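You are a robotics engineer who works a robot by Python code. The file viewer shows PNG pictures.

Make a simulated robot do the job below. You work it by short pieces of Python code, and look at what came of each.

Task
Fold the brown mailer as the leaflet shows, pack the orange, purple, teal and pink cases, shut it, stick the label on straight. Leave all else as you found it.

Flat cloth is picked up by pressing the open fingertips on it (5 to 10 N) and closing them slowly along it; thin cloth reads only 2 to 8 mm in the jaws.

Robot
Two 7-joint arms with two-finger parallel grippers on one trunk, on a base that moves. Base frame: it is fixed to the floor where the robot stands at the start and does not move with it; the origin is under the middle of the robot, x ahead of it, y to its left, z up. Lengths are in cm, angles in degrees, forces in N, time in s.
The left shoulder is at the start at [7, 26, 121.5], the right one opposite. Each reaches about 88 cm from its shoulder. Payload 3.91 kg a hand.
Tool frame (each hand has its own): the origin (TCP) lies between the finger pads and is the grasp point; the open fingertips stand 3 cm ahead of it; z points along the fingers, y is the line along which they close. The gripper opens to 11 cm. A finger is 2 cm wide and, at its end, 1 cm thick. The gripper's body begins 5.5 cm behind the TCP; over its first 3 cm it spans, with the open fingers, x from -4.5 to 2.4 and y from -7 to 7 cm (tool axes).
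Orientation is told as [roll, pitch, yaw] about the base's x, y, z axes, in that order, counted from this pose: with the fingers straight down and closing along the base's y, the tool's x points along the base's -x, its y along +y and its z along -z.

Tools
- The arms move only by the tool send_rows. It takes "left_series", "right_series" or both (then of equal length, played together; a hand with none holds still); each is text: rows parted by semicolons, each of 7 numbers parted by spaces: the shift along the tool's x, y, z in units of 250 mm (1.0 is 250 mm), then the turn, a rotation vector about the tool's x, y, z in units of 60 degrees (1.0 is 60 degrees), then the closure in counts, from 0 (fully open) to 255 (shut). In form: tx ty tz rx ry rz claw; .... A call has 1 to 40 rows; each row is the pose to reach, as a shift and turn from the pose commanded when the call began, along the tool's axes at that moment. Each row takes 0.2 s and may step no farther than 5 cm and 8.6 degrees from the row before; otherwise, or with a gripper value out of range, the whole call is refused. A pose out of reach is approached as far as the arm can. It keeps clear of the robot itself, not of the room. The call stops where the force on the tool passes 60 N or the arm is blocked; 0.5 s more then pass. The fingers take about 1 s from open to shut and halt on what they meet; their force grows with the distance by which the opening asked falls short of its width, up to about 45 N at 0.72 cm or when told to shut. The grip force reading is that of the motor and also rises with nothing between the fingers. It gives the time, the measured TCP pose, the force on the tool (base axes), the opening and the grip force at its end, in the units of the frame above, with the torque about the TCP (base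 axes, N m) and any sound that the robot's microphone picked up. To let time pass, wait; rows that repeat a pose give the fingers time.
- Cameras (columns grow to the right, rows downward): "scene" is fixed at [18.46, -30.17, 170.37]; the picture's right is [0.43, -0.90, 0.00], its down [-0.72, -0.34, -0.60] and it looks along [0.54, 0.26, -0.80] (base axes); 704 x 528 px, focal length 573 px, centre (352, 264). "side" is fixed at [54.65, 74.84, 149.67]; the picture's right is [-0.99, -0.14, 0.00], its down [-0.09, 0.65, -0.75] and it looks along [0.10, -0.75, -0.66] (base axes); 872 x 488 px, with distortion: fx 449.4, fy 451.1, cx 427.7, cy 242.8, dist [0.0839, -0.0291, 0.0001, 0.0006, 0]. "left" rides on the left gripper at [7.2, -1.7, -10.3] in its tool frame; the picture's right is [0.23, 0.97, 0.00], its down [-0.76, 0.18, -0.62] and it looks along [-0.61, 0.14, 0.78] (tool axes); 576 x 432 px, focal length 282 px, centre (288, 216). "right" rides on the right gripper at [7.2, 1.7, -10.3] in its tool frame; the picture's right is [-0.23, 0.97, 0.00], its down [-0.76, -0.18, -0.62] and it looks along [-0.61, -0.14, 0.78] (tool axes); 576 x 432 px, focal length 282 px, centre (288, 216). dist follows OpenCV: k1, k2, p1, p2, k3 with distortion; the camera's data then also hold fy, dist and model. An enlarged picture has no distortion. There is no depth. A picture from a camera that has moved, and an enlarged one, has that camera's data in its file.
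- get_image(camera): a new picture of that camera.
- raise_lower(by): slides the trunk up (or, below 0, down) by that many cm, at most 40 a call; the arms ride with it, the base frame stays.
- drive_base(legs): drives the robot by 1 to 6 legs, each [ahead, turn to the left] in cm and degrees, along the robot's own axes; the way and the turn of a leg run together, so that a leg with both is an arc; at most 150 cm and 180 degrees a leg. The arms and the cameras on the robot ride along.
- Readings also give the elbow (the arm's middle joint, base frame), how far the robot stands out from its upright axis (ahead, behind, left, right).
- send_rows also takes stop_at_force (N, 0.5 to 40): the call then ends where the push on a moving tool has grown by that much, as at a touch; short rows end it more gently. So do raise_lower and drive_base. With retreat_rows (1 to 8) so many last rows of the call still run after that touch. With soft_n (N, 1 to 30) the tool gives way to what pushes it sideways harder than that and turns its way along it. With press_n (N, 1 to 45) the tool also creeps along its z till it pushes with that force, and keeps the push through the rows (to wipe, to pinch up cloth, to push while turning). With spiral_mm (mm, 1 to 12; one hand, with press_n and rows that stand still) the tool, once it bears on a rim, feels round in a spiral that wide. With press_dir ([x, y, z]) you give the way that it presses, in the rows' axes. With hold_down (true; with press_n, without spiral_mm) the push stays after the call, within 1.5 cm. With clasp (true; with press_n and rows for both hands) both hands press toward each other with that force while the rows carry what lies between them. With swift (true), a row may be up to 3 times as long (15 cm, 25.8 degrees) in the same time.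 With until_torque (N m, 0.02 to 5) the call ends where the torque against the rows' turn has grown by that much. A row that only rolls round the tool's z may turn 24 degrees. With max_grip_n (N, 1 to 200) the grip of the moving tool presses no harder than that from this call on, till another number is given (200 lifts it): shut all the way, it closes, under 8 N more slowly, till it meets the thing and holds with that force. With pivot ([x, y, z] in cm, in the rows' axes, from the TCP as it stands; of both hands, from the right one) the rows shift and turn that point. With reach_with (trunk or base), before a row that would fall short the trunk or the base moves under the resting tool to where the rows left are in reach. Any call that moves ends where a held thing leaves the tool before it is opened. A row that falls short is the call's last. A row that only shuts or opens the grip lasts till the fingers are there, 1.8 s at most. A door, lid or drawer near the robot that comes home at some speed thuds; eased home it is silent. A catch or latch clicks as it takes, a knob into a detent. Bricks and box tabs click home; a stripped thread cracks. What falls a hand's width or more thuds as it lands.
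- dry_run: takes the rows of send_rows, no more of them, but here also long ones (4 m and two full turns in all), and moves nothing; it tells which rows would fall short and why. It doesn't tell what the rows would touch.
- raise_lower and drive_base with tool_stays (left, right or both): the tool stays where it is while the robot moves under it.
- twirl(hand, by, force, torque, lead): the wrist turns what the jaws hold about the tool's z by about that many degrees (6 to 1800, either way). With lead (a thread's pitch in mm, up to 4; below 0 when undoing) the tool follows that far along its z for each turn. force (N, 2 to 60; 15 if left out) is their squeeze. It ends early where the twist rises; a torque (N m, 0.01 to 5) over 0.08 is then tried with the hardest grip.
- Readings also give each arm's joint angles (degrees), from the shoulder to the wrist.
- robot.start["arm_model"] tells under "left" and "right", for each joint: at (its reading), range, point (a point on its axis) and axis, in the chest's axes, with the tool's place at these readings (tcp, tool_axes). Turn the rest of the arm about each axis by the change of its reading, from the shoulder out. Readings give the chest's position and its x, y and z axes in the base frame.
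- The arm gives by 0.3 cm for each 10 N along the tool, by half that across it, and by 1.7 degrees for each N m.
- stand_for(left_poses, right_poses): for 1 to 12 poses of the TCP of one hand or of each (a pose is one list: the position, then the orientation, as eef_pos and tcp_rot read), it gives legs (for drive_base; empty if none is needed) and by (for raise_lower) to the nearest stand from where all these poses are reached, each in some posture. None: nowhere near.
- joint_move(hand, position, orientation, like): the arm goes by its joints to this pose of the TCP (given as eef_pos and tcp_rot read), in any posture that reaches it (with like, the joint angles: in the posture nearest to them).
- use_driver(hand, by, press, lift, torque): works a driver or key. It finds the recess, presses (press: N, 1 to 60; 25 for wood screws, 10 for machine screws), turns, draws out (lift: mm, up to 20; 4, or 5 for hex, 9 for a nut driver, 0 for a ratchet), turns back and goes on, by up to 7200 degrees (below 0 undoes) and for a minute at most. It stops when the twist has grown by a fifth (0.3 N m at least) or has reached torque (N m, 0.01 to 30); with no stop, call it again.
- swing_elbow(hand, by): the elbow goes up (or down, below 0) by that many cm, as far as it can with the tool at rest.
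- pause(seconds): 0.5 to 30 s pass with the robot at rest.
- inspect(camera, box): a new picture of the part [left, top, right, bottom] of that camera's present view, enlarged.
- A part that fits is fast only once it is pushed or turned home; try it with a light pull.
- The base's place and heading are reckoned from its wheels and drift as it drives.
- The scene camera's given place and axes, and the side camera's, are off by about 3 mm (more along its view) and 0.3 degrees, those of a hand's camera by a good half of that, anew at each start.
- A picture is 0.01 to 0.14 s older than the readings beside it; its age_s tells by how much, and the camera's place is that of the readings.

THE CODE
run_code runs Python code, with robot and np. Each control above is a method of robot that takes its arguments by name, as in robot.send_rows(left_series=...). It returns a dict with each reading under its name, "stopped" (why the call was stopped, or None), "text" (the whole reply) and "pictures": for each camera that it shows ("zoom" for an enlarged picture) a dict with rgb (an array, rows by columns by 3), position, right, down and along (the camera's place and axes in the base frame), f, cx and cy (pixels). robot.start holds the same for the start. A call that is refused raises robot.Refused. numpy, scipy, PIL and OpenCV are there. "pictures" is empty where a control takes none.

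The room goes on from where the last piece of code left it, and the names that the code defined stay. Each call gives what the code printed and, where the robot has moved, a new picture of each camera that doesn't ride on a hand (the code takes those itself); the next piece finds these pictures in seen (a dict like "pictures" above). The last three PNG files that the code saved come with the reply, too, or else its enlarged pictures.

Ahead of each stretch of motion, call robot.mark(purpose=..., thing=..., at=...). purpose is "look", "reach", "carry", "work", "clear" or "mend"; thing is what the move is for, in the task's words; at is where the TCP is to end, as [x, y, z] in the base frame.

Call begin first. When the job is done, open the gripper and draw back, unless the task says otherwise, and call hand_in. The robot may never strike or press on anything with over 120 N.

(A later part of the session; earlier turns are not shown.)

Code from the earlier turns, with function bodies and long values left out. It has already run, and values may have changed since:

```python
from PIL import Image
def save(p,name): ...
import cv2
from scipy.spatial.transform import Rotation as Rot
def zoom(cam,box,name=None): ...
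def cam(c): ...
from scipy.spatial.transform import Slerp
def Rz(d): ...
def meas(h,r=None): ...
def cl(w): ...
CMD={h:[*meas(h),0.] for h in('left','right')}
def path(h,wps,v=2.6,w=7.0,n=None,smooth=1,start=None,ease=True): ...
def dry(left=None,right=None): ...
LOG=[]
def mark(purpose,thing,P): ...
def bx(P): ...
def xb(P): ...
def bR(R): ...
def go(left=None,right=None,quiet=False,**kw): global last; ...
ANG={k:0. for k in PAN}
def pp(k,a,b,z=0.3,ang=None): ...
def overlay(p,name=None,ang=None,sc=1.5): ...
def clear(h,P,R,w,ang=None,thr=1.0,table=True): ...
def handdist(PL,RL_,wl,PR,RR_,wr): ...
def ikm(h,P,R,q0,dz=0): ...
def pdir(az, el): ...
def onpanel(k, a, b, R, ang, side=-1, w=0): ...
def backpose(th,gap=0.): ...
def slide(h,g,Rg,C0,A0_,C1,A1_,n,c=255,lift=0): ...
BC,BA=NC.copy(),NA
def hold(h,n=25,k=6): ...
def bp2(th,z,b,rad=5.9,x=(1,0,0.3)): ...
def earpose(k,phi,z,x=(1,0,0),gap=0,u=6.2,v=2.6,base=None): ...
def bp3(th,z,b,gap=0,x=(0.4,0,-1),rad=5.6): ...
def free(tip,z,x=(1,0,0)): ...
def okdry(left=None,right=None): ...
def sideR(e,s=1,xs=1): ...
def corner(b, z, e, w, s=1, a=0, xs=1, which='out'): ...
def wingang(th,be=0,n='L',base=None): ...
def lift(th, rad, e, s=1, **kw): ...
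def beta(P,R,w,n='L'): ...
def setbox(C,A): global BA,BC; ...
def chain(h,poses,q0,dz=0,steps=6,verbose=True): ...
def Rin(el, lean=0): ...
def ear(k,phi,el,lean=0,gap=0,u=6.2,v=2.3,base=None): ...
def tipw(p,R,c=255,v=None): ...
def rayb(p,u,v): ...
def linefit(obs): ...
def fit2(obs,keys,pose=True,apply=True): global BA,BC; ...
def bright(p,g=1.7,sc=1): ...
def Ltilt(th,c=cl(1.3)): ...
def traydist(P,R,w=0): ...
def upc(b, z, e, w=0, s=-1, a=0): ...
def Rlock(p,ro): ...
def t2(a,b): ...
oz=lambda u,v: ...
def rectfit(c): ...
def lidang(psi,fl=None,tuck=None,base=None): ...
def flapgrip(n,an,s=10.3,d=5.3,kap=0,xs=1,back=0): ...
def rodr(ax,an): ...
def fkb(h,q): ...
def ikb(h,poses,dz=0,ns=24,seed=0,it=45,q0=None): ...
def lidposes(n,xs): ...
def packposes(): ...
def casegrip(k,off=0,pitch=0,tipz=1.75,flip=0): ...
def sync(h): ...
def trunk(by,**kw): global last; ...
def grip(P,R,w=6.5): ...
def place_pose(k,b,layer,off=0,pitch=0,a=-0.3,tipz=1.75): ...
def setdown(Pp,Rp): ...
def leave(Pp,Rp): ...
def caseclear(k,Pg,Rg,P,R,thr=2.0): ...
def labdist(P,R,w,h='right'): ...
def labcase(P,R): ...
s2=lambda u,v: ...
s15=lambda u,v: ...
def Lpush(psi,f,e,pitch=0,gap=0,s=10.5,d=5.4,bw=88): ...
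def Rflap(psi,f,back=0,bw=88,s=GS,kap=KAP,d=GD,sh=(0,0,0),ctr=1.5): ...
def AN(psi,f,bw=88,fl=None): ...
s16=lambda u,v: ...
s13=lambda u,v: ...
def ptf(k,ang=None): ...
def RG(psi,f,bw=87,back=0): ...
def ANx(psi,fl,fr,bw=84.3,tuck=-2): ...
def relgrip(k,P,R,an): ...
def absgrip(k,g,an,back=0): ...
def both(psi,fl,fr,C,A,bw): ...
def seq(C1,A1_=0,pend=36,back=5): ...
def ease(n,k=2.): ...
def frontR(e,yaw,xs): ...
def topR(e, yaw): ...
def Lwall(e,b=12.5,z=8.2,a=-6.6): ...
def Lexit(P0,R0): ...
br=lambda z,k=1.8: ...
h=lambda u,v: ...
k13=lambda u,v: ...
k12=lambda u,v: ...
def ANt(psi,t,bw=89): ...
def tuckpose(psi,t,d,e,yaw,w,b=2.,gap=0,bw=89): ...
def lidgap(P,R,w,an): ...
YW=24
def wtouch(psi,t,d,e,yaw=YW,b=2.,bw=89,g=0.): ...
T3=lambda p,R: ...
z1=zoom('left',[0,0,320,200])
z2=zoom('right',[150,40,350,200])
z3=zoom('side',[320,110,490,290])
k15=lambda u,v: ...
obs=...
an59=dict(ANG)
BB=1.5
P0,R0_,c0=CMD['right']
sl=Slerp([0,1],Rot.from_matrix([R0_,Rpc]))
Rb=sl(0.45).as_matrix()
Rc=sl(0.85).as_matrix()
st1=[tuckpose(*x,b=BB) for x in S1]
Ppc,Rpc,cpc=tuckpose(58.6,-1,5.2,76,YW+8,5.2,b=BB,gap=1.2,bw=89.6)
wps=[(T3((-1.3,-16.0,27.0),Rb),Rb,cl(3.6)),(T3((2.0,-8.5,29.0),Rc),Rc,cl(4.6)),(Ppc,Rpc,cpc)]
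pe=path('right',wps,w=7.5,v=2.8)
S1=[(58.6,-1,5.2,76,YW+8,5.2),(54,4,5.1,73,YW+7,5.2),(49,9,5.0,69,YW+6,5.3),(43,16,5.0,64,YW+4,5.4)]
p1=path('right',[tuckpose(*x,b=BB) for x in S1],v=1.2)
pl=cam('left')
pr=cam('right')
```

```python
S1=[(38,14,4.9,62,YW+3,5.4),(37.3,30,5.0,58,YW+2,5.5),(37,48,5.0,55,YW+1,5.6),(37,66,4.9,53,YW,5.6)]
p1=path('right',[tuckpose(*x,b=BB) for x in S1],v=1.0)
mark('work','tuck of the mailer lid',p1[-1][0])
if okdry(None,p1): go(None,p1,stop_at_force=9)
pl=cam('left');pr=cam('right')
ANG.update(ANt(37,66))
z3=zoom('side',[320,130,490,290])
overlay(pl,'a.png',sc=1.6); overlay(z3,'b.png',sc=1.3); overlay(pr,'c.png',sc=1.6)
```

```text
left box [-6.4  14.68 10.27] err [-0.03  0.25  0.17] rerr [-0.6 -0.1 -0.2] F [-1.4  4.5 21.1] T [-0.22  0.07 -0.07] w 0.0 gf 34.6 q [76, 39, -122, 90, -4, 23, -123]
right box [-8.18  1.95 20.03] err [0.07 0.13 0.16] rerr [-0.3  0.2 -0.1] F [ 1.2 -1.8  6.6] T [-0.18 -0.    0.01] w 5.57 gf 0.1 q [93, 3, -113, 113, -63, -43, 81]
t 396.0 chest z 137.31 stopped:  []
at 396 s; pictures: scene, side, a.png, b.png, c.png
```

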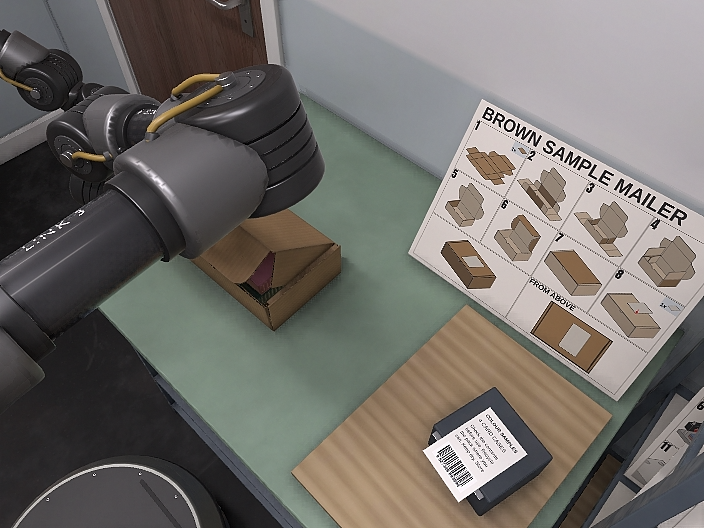

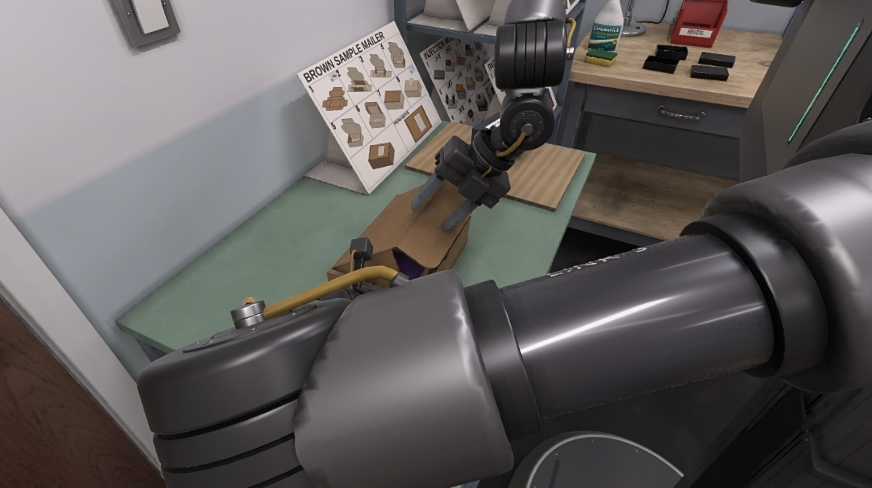

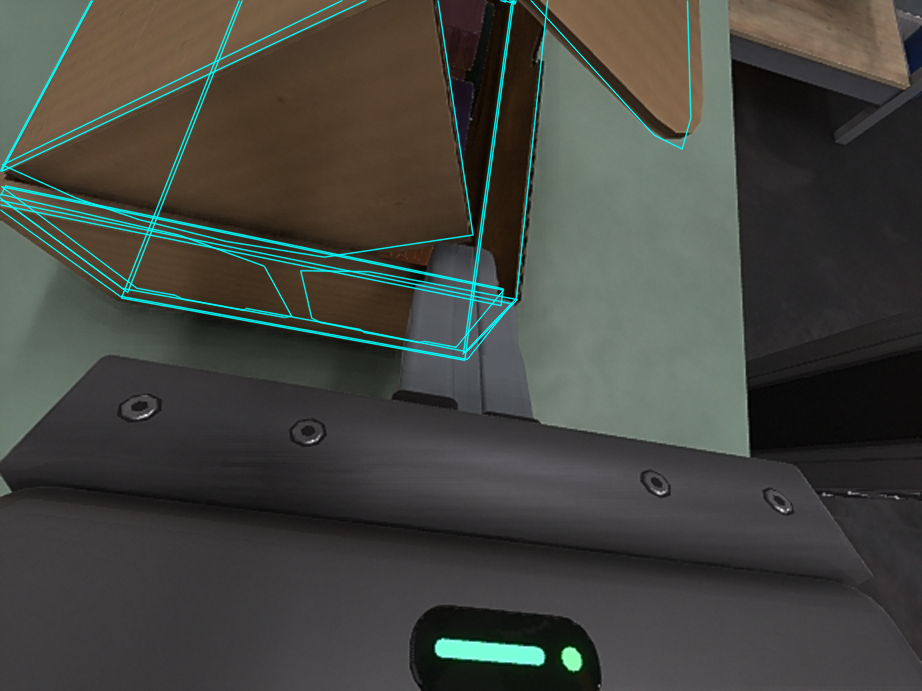

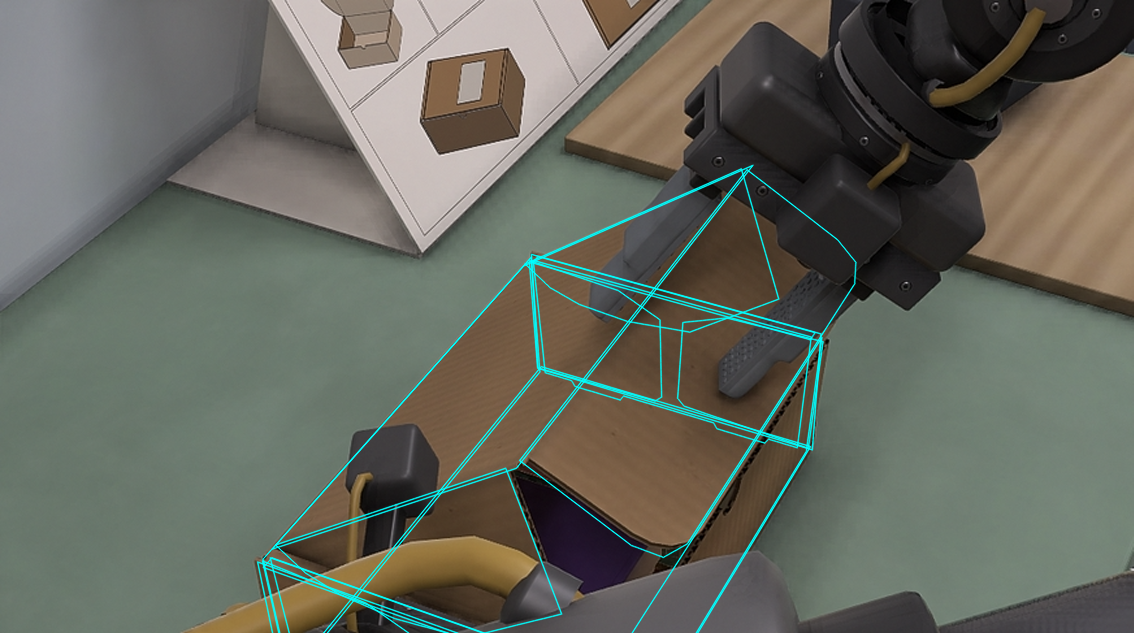

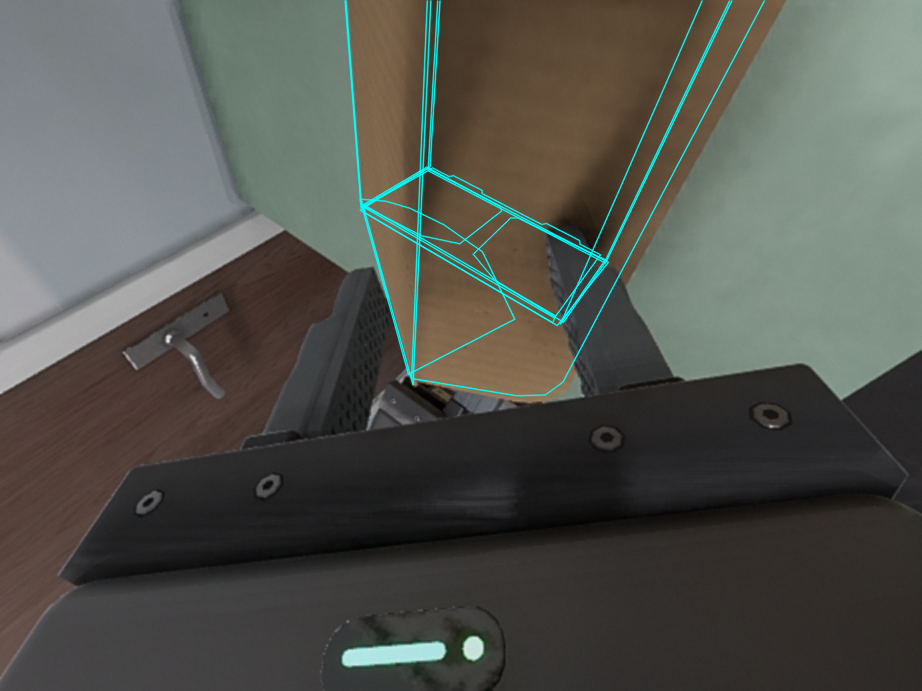

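```python
z1=zoom('left',[180,60,460,270]); z4=zoom('scene',[170,200,360,345],'b.png')
Image.fromarray(cv2.resize(br(z1),None,fx=2,fy=2,interpolation=cv2.INTER_CUBIC)).save('a.png')
print(LOG[-1])
```

```text
t: 396.0
left_eef_pos: [66.2, 29.0, 96.32]
left_tcp_rot: [-0.1, 55.6, 73.3]
left_ft_force: [0.1, 4.7, 21.1]
left_still pressing with: 20
left_torque: [-0.19, 0.14, -0.07]
left_gripper_width: 0.0
left_gripper_force: 34.6
left_joint angles: [75.9, 39.2, -122.5, 90.0, -3.7, 23.4, -123.1]
left_elbow: [63.08, 65.64, 127.96]
right_eef_pos: [60.84, 17.32, 106.08]
right_tcp_rot: [-36.7, 0.2, 97.2]
right_ft_force: [0.6, -2.1, 6.6]
right_torque: [-0.17, 0.05, 0.01]
right_gripper_width: 5.57
right_gripper_force: 0.1
right_joint angles: [92.6, 2.8, -112.7, 112.8, -62.7, -42.6, 80.6]
right_elbow: [48.39, -6.04, 137.89]
right joints allow a turn about the tool's z of: [100.0, -260.0]
trunk travel left (down, up): [-88.8, 5.2]
robot x, y, heading: [13.23, 31.5, -18.2]
stands out: [56.4, 28.4, 56.2, 32.9]
chest position: [13.26, 31.3, 137.31]
chest axes: [[0.9504, -0.311, 0.0021], [0.311, 0.9504, 0.0], [-0.002, 0.0007, 1.0]]
at 396 s; pictures: b.png, a.png
```

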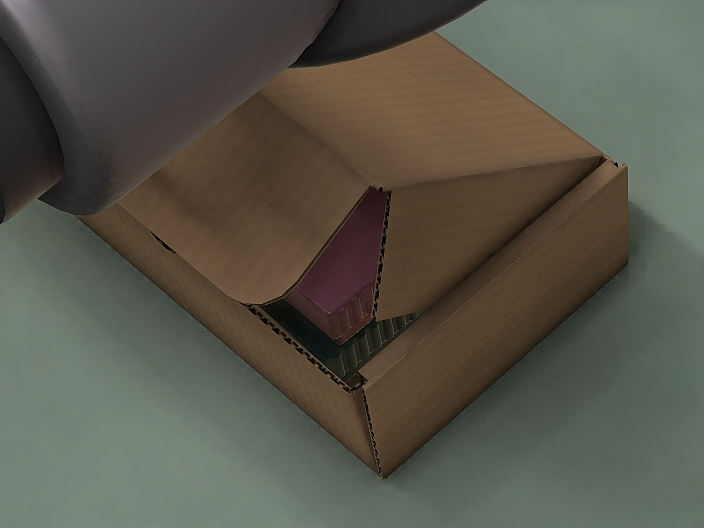

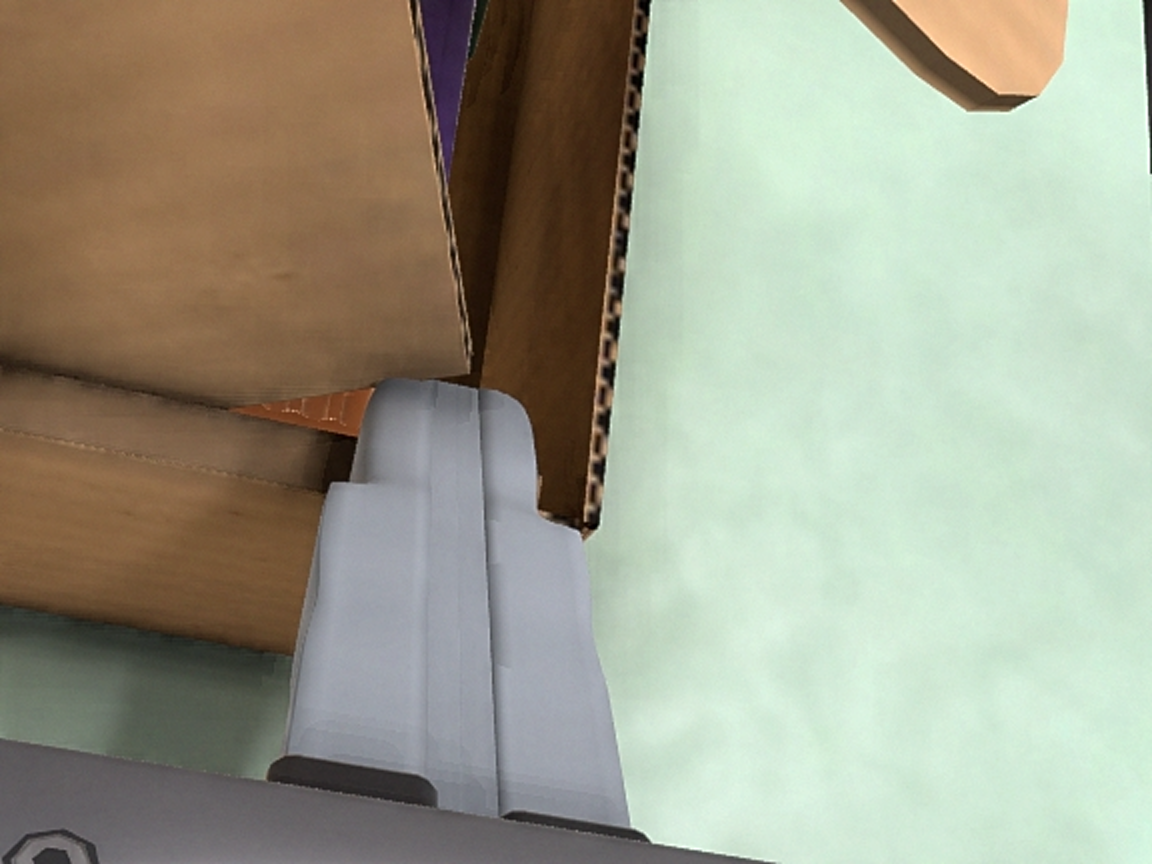

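```python
S1=[((37.3,78,5.0,52,YW,5.7),2.1),((37.5,92,5.0,51,YW,5.8),2.8),((37.5,108,5.0,50,YW,5.8),3.5)]
p1=path('right',[tuckpose(*x,b=b_,bw=88) for x,b_ in S1],v=0.8)
for (x,b_) in S1:
    P,R,c=tuckpose(*x,b=b_,bw=88); print(clear('right',P,R,x[5],ANt(*x[:2],88),thr=1.0),handdist(*meas('left'),0,P,R,x[5]))
mark('work','tuck of the mailer lid',p1[-1][0])
if okdry(None,p1): go(None,p1,stop_at_force=12)
pl=cam('left');pr=cam('right')
ANG.update(ANt(37.5,104,88))
z3=zoom('side',[320,160,490,300]);z4=zoom('scene',[170,200,360,345])
overlay(pl,'a.png',sc=1.6); overlay(z3,'b.png',sc=1.3); overlay(z4,'c.png',sc=1.4)
```

```text
{'lid': (0.6, 'tip-'), 'tuck': (-0.0, 'tip+')} 10.2
{'lid': (0.4, 'tip-'), 'tuck': (0.0, 'tip+')} 9.2
{'lid': (0.6, 'tip-'), 'tuck': (0.1, 'tip+')} 8.2
left box [-6.41 14.69 10.27] err [-0.04  0.27  0.17] rerr [-0.8 -0.3  0.1] F [ 0.3  5.2 20.7] T [-0.28 -0.02 -0.02] w 0.0 gf 34.5 q [76, 39, -122, 90, -4, 23, -123]
right box [-6.35  3.65 17.64] err [-0.32 -0.12 -0.05] rerr [ 0.1  0.5 -0.2] F [-2.3 -1.8  3.2] T [-0.07  0.12 -0.06] w 5.83 gf 0.5 q [88, 2, -114, 106, -56, -46, 72]
t 398.4 chest z 137.3 stopped:  []
at 398 s; pictures: scene, side, a.png, b.png, c.png
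```

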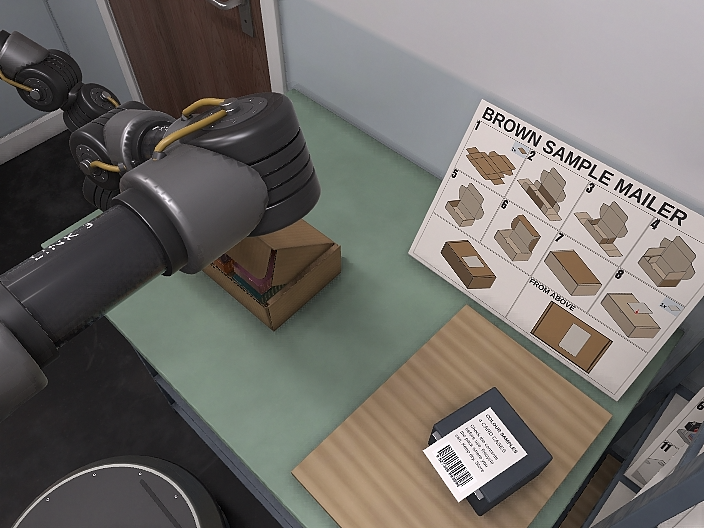

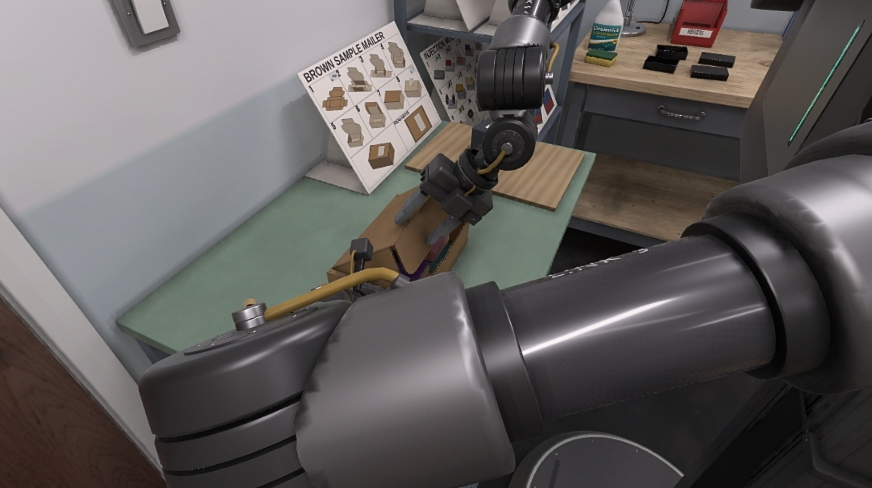

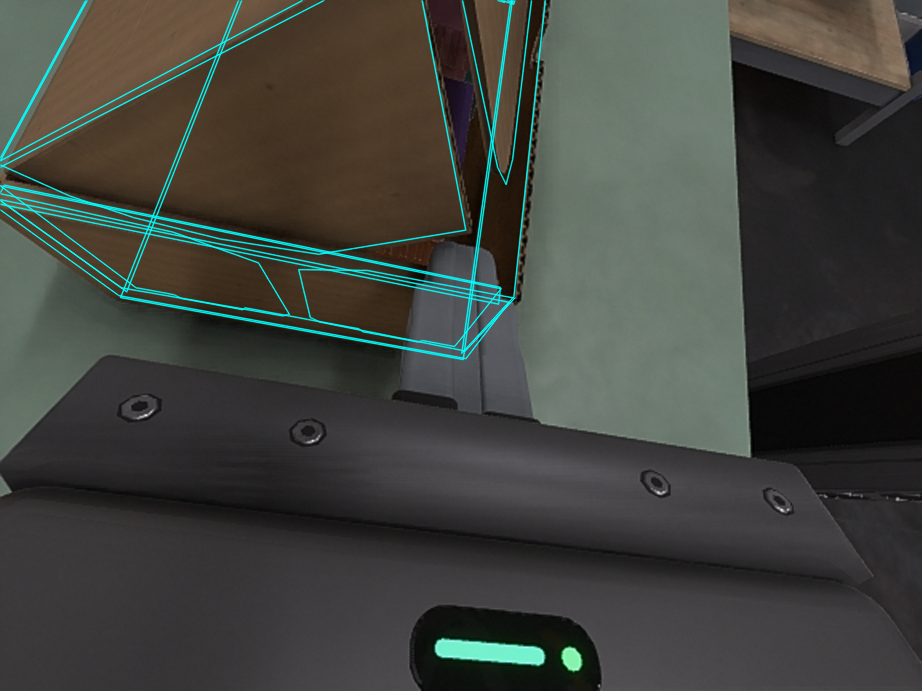

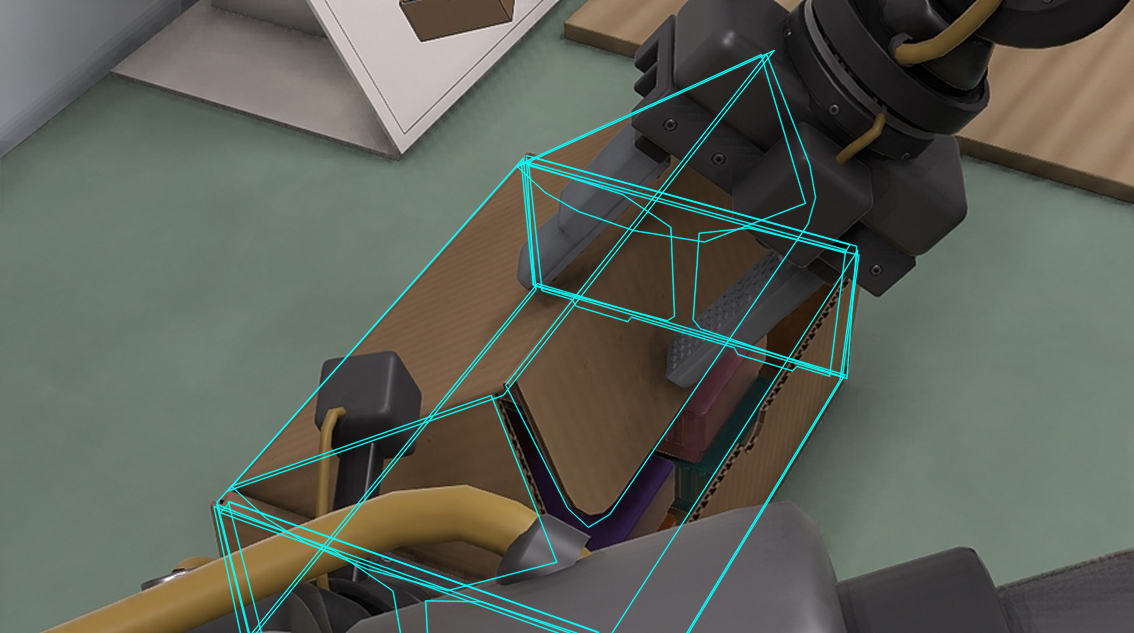

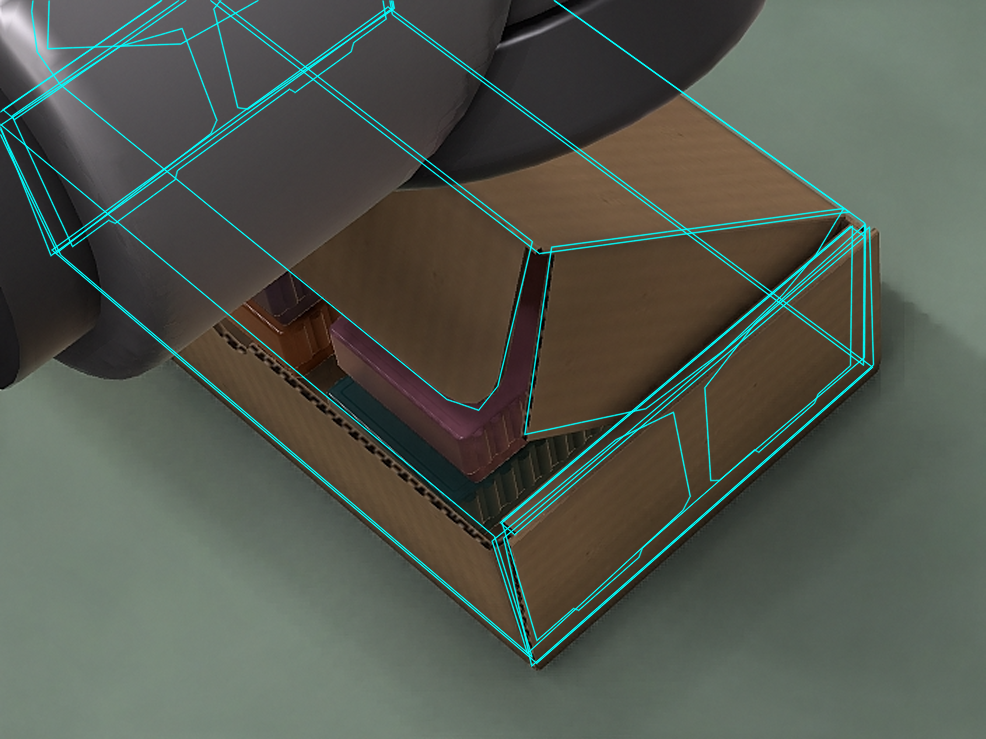

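```python
P0,R0_,c0=CMD['left']
piv=np.array([-0.79,0,2.85]); X=P0+R0_@piv; ax=bR(np.eye(3))@[1,0,0]
pl_=[]
for u in ease(5,1.5):
    Rr=Rot.from_rotvec(np.radians(-20*u)*ax).as_matrix()@R0_; pl_.append((X-Rr@piv,Rr,255))
print(np.degrees(np.arcsin(-pl_[-1][1][2,2])),xb(pl_[-1][0]),clear('left',pl_[-1][0],pl_[-1][1],0,thr=1.5))
mark('work','left wall of the brown mailer',pl_[-1][0])
if okdry(pl_): go(pl_,press_n=20,press_dir=[float(x) for x in R0_.T@[0,0,-1.]],hold_down=True)
z1=zoom('left',[100,40,460,270]); overlay(z1,'a.png',sc=2)
```

```text
15.000223106314 [-6.37592193 15.09416143  9.32003889] {'front': (1.0, 'tip+'), 'efL': (-0.2, 'tip+'), 'outL': (-0.4, 'tip-'), 'topL': (-0.4, 'tip-'), 'inL': (0.0, 'tip+'), 'flL': (0.1, 'tip-')}
left box [-6.31 15.33  9.6 ] err [0.02 0.14 0.25] rerr [-0.9 -0.5  0.2] F [ 1.4  3.1 15.1] T [-0.36 -0.    0.02] w 0.0 gf 34.3 q [61, 40, -113, 77, 12, 43, -124]
right box [-6.27  3.82 17.68] err [-0.24  0.05 -0.01] rerr [0.1 0.6 0. ] F [-2.6 -0.5  3.2] T [-0.07  0.12  0.01] w 5.83 gf 0.5 q [88, 2, -114, 106, -55, -46, 72]
t 399.9 chest z 137.3 stopped:  []
at 400 s; pictures: scene, side, a.png
```

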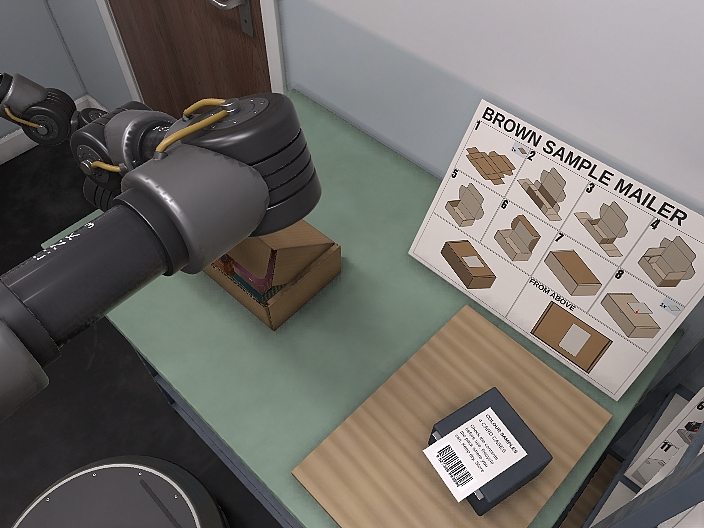

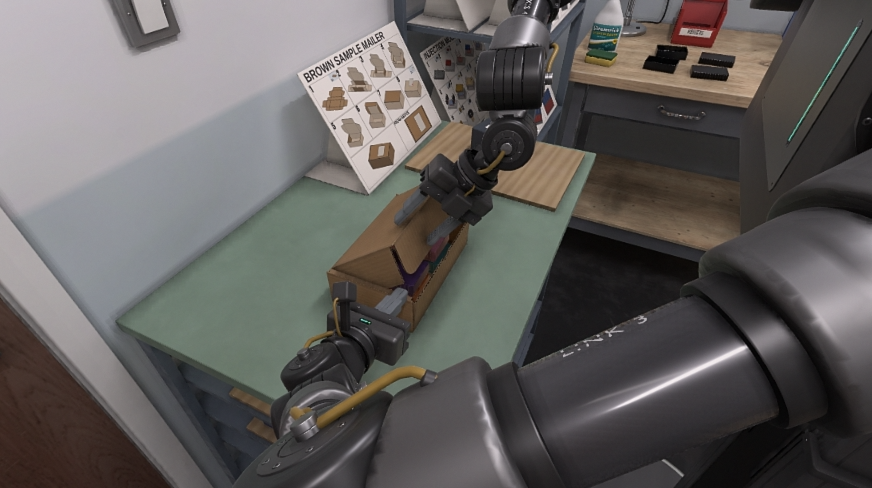

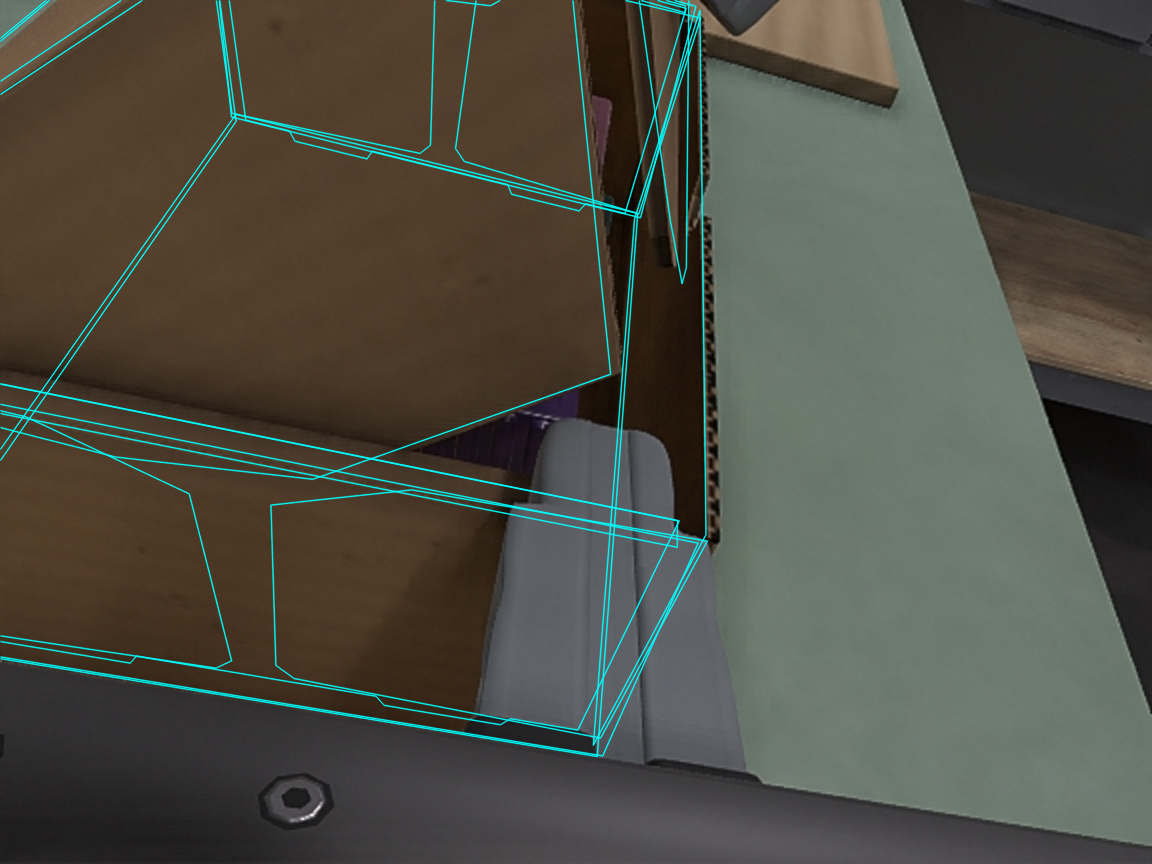

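```python
BB=3.6
S2=[]
for psi,t,d in[(34,107.5,4.95),(30,107,4.85),(26,106.5,4.75),(21.5,106,4.65)]:
    w=wtouch(psi,t,d,50,b=BB,bw=88,g=0.1); S2.append((psi,t,d,50,YW,w))
    P,R,c=tuckpose(*S2[-1],b=BB,bw=88); an=ANt(psi,t,88)
    print(psi,round(w,2),xb(P+R@[0,w/2,3]).round(1),clear('right',P,R,w,an,thr=1.0),pp('tuck',39.1,0,0.05,an).round(1)[[0,2]],handdist(*meas('left'),0,P,R,w))
p1=path('right',[tuckpose(*x,b=BB,bw=88) for x in S2],v=0.8)
print([round(11*(1-c/255),2) for _,_,c in p1])
```

```text
34 5.36 [-6.6  3.7 12.7] {'lid': (0.2, 'tip-'), 'tuck': (0.1, 'tip+')} [-7.1 10.1] 8.0
30 5.35 [-7.   3.7 11.7] {'lid': (0.1, 'tip-'), 'tuck': (0.1, 'tip+')} [-7.2  9. ] 7.7
26 5.37 [-7.2  3.7 10.7] {'lid': (0.2, 'tip-'), 'tuck': (0.1, 'tip+')} [-7.3  7.9] 7.4
21.5 5.45 [-7.4  3.7  9.6] {'front': (0.8, 'tip+'), 'lid': (0.1, 'tip-'), 'tuck': (0.0, 'tip+')} [-7.4  6.7] 6.8
[np.float64(5.73), np.float64(5.52), np.float64(5.36), np.float64(5.35), np.float64(5.37), np.float64(5.4), np.float64(5.44), np.float64(5.45)]
at 400 s; pictures: none, as the robot has not moved
```

```python
p1=path('right',[tuckpose(*x[:5],5.4,b=BB,bw=88) for x in S2],v=0.8)
p1=[(P,R,cl(5.4)) for P,R,c in p1]
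mark('work','lid of the brown mailer',p1[-1][0])
if okdry(None,p1): go(None,p1,stop_at_force=9)
ANG.update(ANt(21.5,104,88))
z3=zoom('side',[320,190,490,330]);z4=zoom('scene',[170,200,360,345]);pl=cam('left')
save(z3,'a.png');save(z4,'b.png');overlay(pl,'c.png',sc=1.8)
```

```text
left box [-6.3  15.32  9.58] err [0.02 0.13 0.23] rerr [-1.2 -0.5  0.1] F [-1.6  4.3 19.4] T [-0.46 -0.   -0.05] w 0.0 gf 34.9 q [61, 40, -113, 78, 12, 43, -124]
right box [-7.58  3.91 13.7 ] err [-0.3   0.11  0.07] rerr [ 0.3 -0.1 -0.2] F [-2.2 -0.2  2.7] T [ 0.08  0.06 -0.05] w 5.45 gf 1.7 q [84, 1, -117, 105, -51, -51, 69]
t 402.3 chest z 137.14 stopped:  []
at 402 s; pictures: scene, side, a.png, b.png, c.png
```

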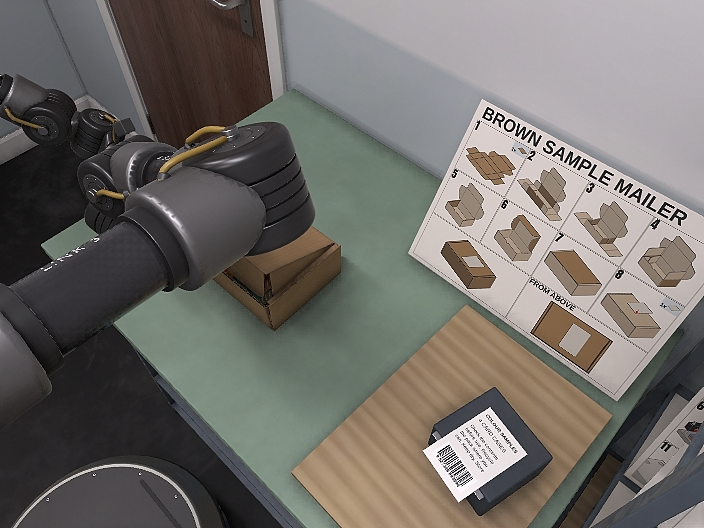

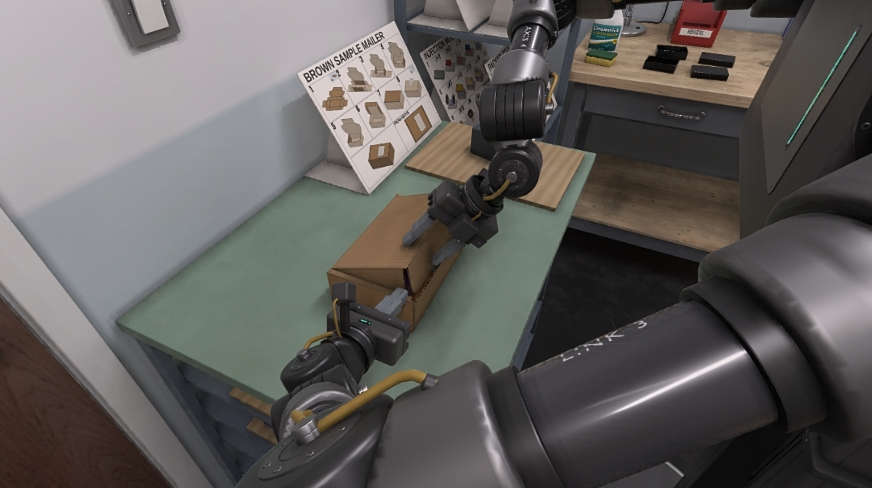

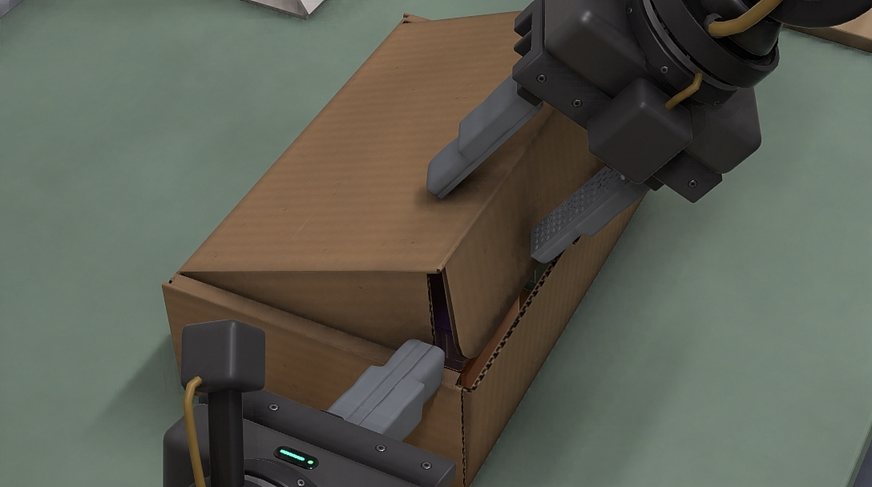

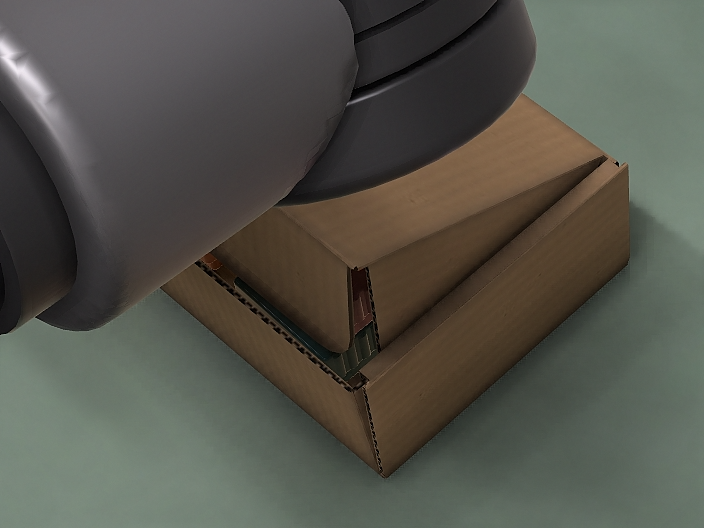

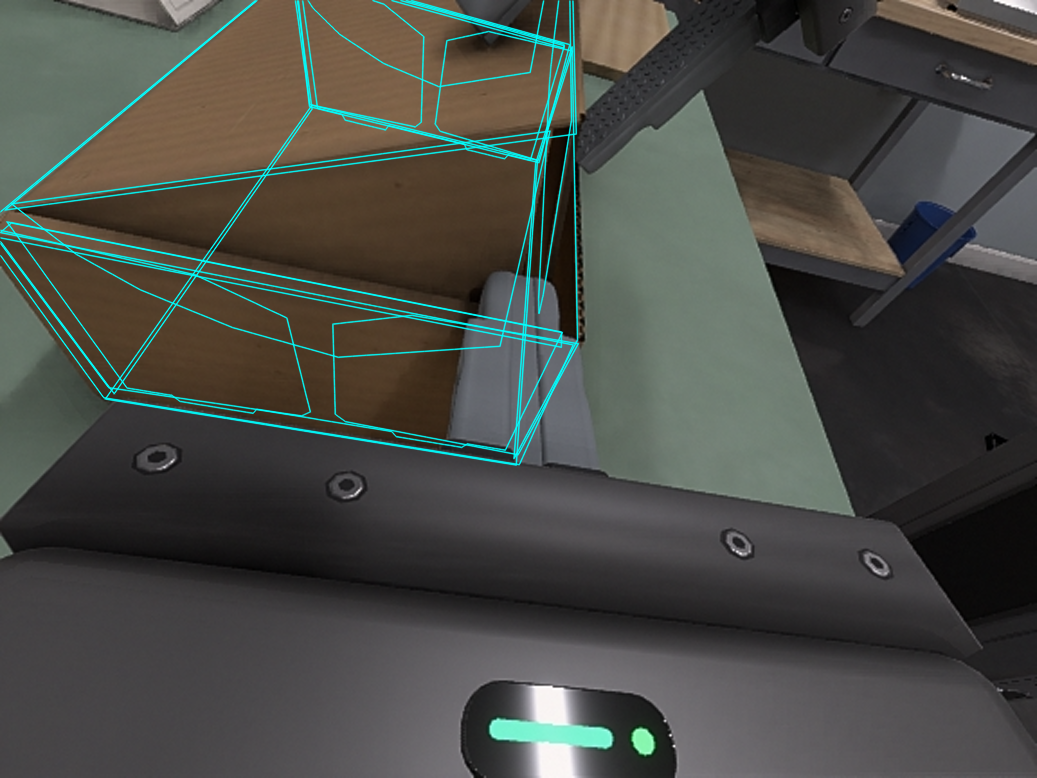

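```python
P0,R0_,c0=CMD['right']
def lowcorner(R,w,n):
    C=np.array([[x,y,z] for x in(-.8,.8) for y,z in((-w/2,2.95),(-w/2-.85,2.9))]); i=((C@R.T)@n).argmin(); return C[i]
an=ANt(22,104,88); Rr,tt=ptf('lid',an); Rb_=Rz(-BA)@R0_; cc=lowcorner(Rb_,5.4,-Rr[:,2]); Q=(xb(meas('right')[0]+R0_@cc)-tt)@Rr; print(cc,Q.round(2))
def lidpose(psi,e,yaw,w,s=Q[0]-15.9,b=Q[1],bw=88):
    Rr,tt=ptf('lid',ANt(psi,100,bw)); R=frontR(e,yaw,-1); c_=cc.copy(); c_[1]+=2.7-w/2
    return bx(Rr@[15.9+s,b,0.05]+tt-R@c_),bR(R),cl(w)
S3=[(20.5,54,YW,5.4),(19,62,YW,5.4),(17,70,YW,5.4),(13,76,YW,5.4),(8,79,YW,5.4),(3,80,YW,5.4)]
for x in S3+[(-1.5,80,YW,5.4)]:
    P,R,c=lidpose(*x); print(x,xb(P+R@[0,x[3]/2,3]).round(1),clear('right',P,R,x[3],ANt(x[0],96,88),thr=1.2),handdist(*meas('left'),0,P,R,x[3]))
p1=path('right',[lidpose(*x) for x in S3],v=1.0,w=6); p1=[(P,R,c0) for P,R,c in p1]; print(len(p1),okdry(None,p1+[lidpose(-2,80,YW,5.4)]))
```

```text
[-0.8  -2.7   2.95] [29.57  6.26  0.14]
(20.5, 54, 24, 5.4) [-8.   3.8  9.7] {'front': (1.0, 'tip+'), 'lid': (0.1, 'tip-'), 'tuck': (0.0, 'tip+')} 6.5
(19, 62, 24, 5.4) [-8.5  3.6 10. ] {'lid': (0.1, 'tip-'), 'tuck': (0.5, 'tip+')} 6.4
(17, 70, 24, 5.4) [-9.   3.5 10.2] {'lid': (0.1, 'tip-'), 'tuck': (1.0, 'tip+')} 6.1
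(13, 76, 24, 5.4) [-9.4  3.4  9.9] {'lid': (0.1, 'tip-')} 5.7
(8, 79, 24, 5.4) [-9.7  3.4  9. ] {'front': (1.1, 'tip+'), 'lid': (0.0, 'tip-')} 5.4
(3, 80, 24, 5.4) [-9.8  3.4  7.9] {'front': (0.8, 'tip+'), 'lid': (-0.0, 'tip-')} 5.4
(-1.5, 80, 24, 5.4) [-9.8  3.4  6.8] {'front': (0.9, 'tip+'), 'lid': (-0.0, 'tip-')} 5.4
9 True
at 402 s; pictures: scene, side
```

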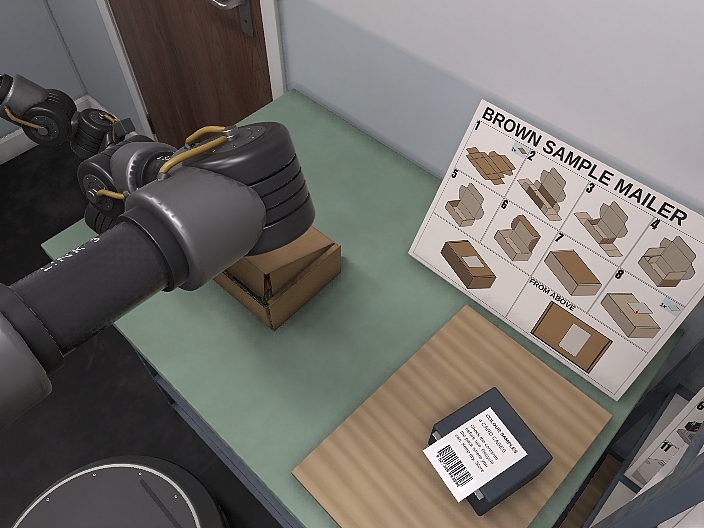

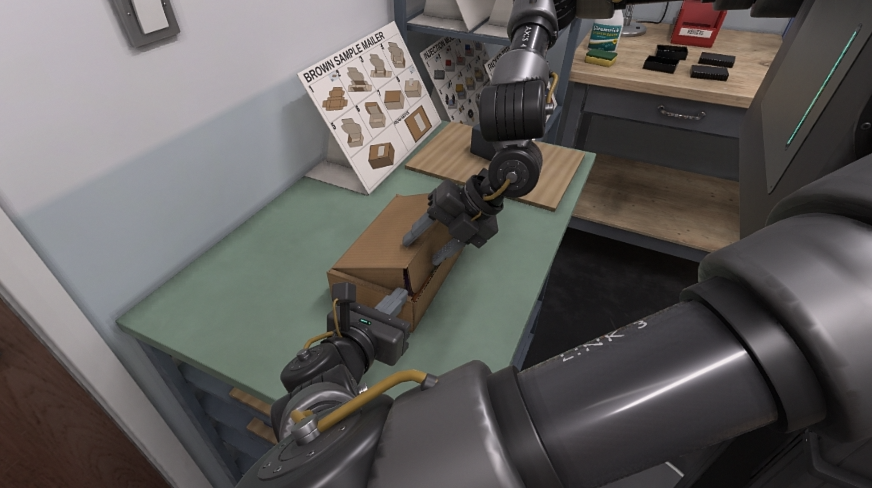

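```python
p1=path('right',[lidpose(*x) for x in S3+[(-1.2,80,YW,5.4)]],v=0.9,w=6); p1=[(P,R,c0) for P,R,c in p1]
mark('work','lid of the brown mailer',p1[-1][0])
if okdry(None,p1): go(None,p1,stop_at_force=10)
ANG.update(ANt(-0.5,90,88))
z3=zoom('side',[320,190,490,330]);z4=zoom('scene',[170,200,360,345]);pl=cam('left')
save(z3,'a.png');save(z4,'b.png');overlay(pl,'c.png',sc=1.8)
```

```text
left box [-6.29 15.31  9.58] err [0.03 0.13 0.23] rerr [-1.3 -0.5 -0. ] F [-2.   4.5 19.2] T [-0.45  0.01 -0.05] w 0.0 gf 34.9 q [61, 40, -113, 77, 12, 44, -124]
right box [-7.95  4.41 10.43] err [-0.08  0.17  0.13] rerr [ 0.3 -0.2 -0.3] F [-0.  -0.9  3.1] T [ 0.02 -0.05 -0.01] w 5.39 gf 0.7 q [84, -5, -113, 82, -62, -12, 63]
t 405.1 chest z 137.22 stopped:  []
at 405 s; pictures: scene, side, a.png, b.png, c.png
```

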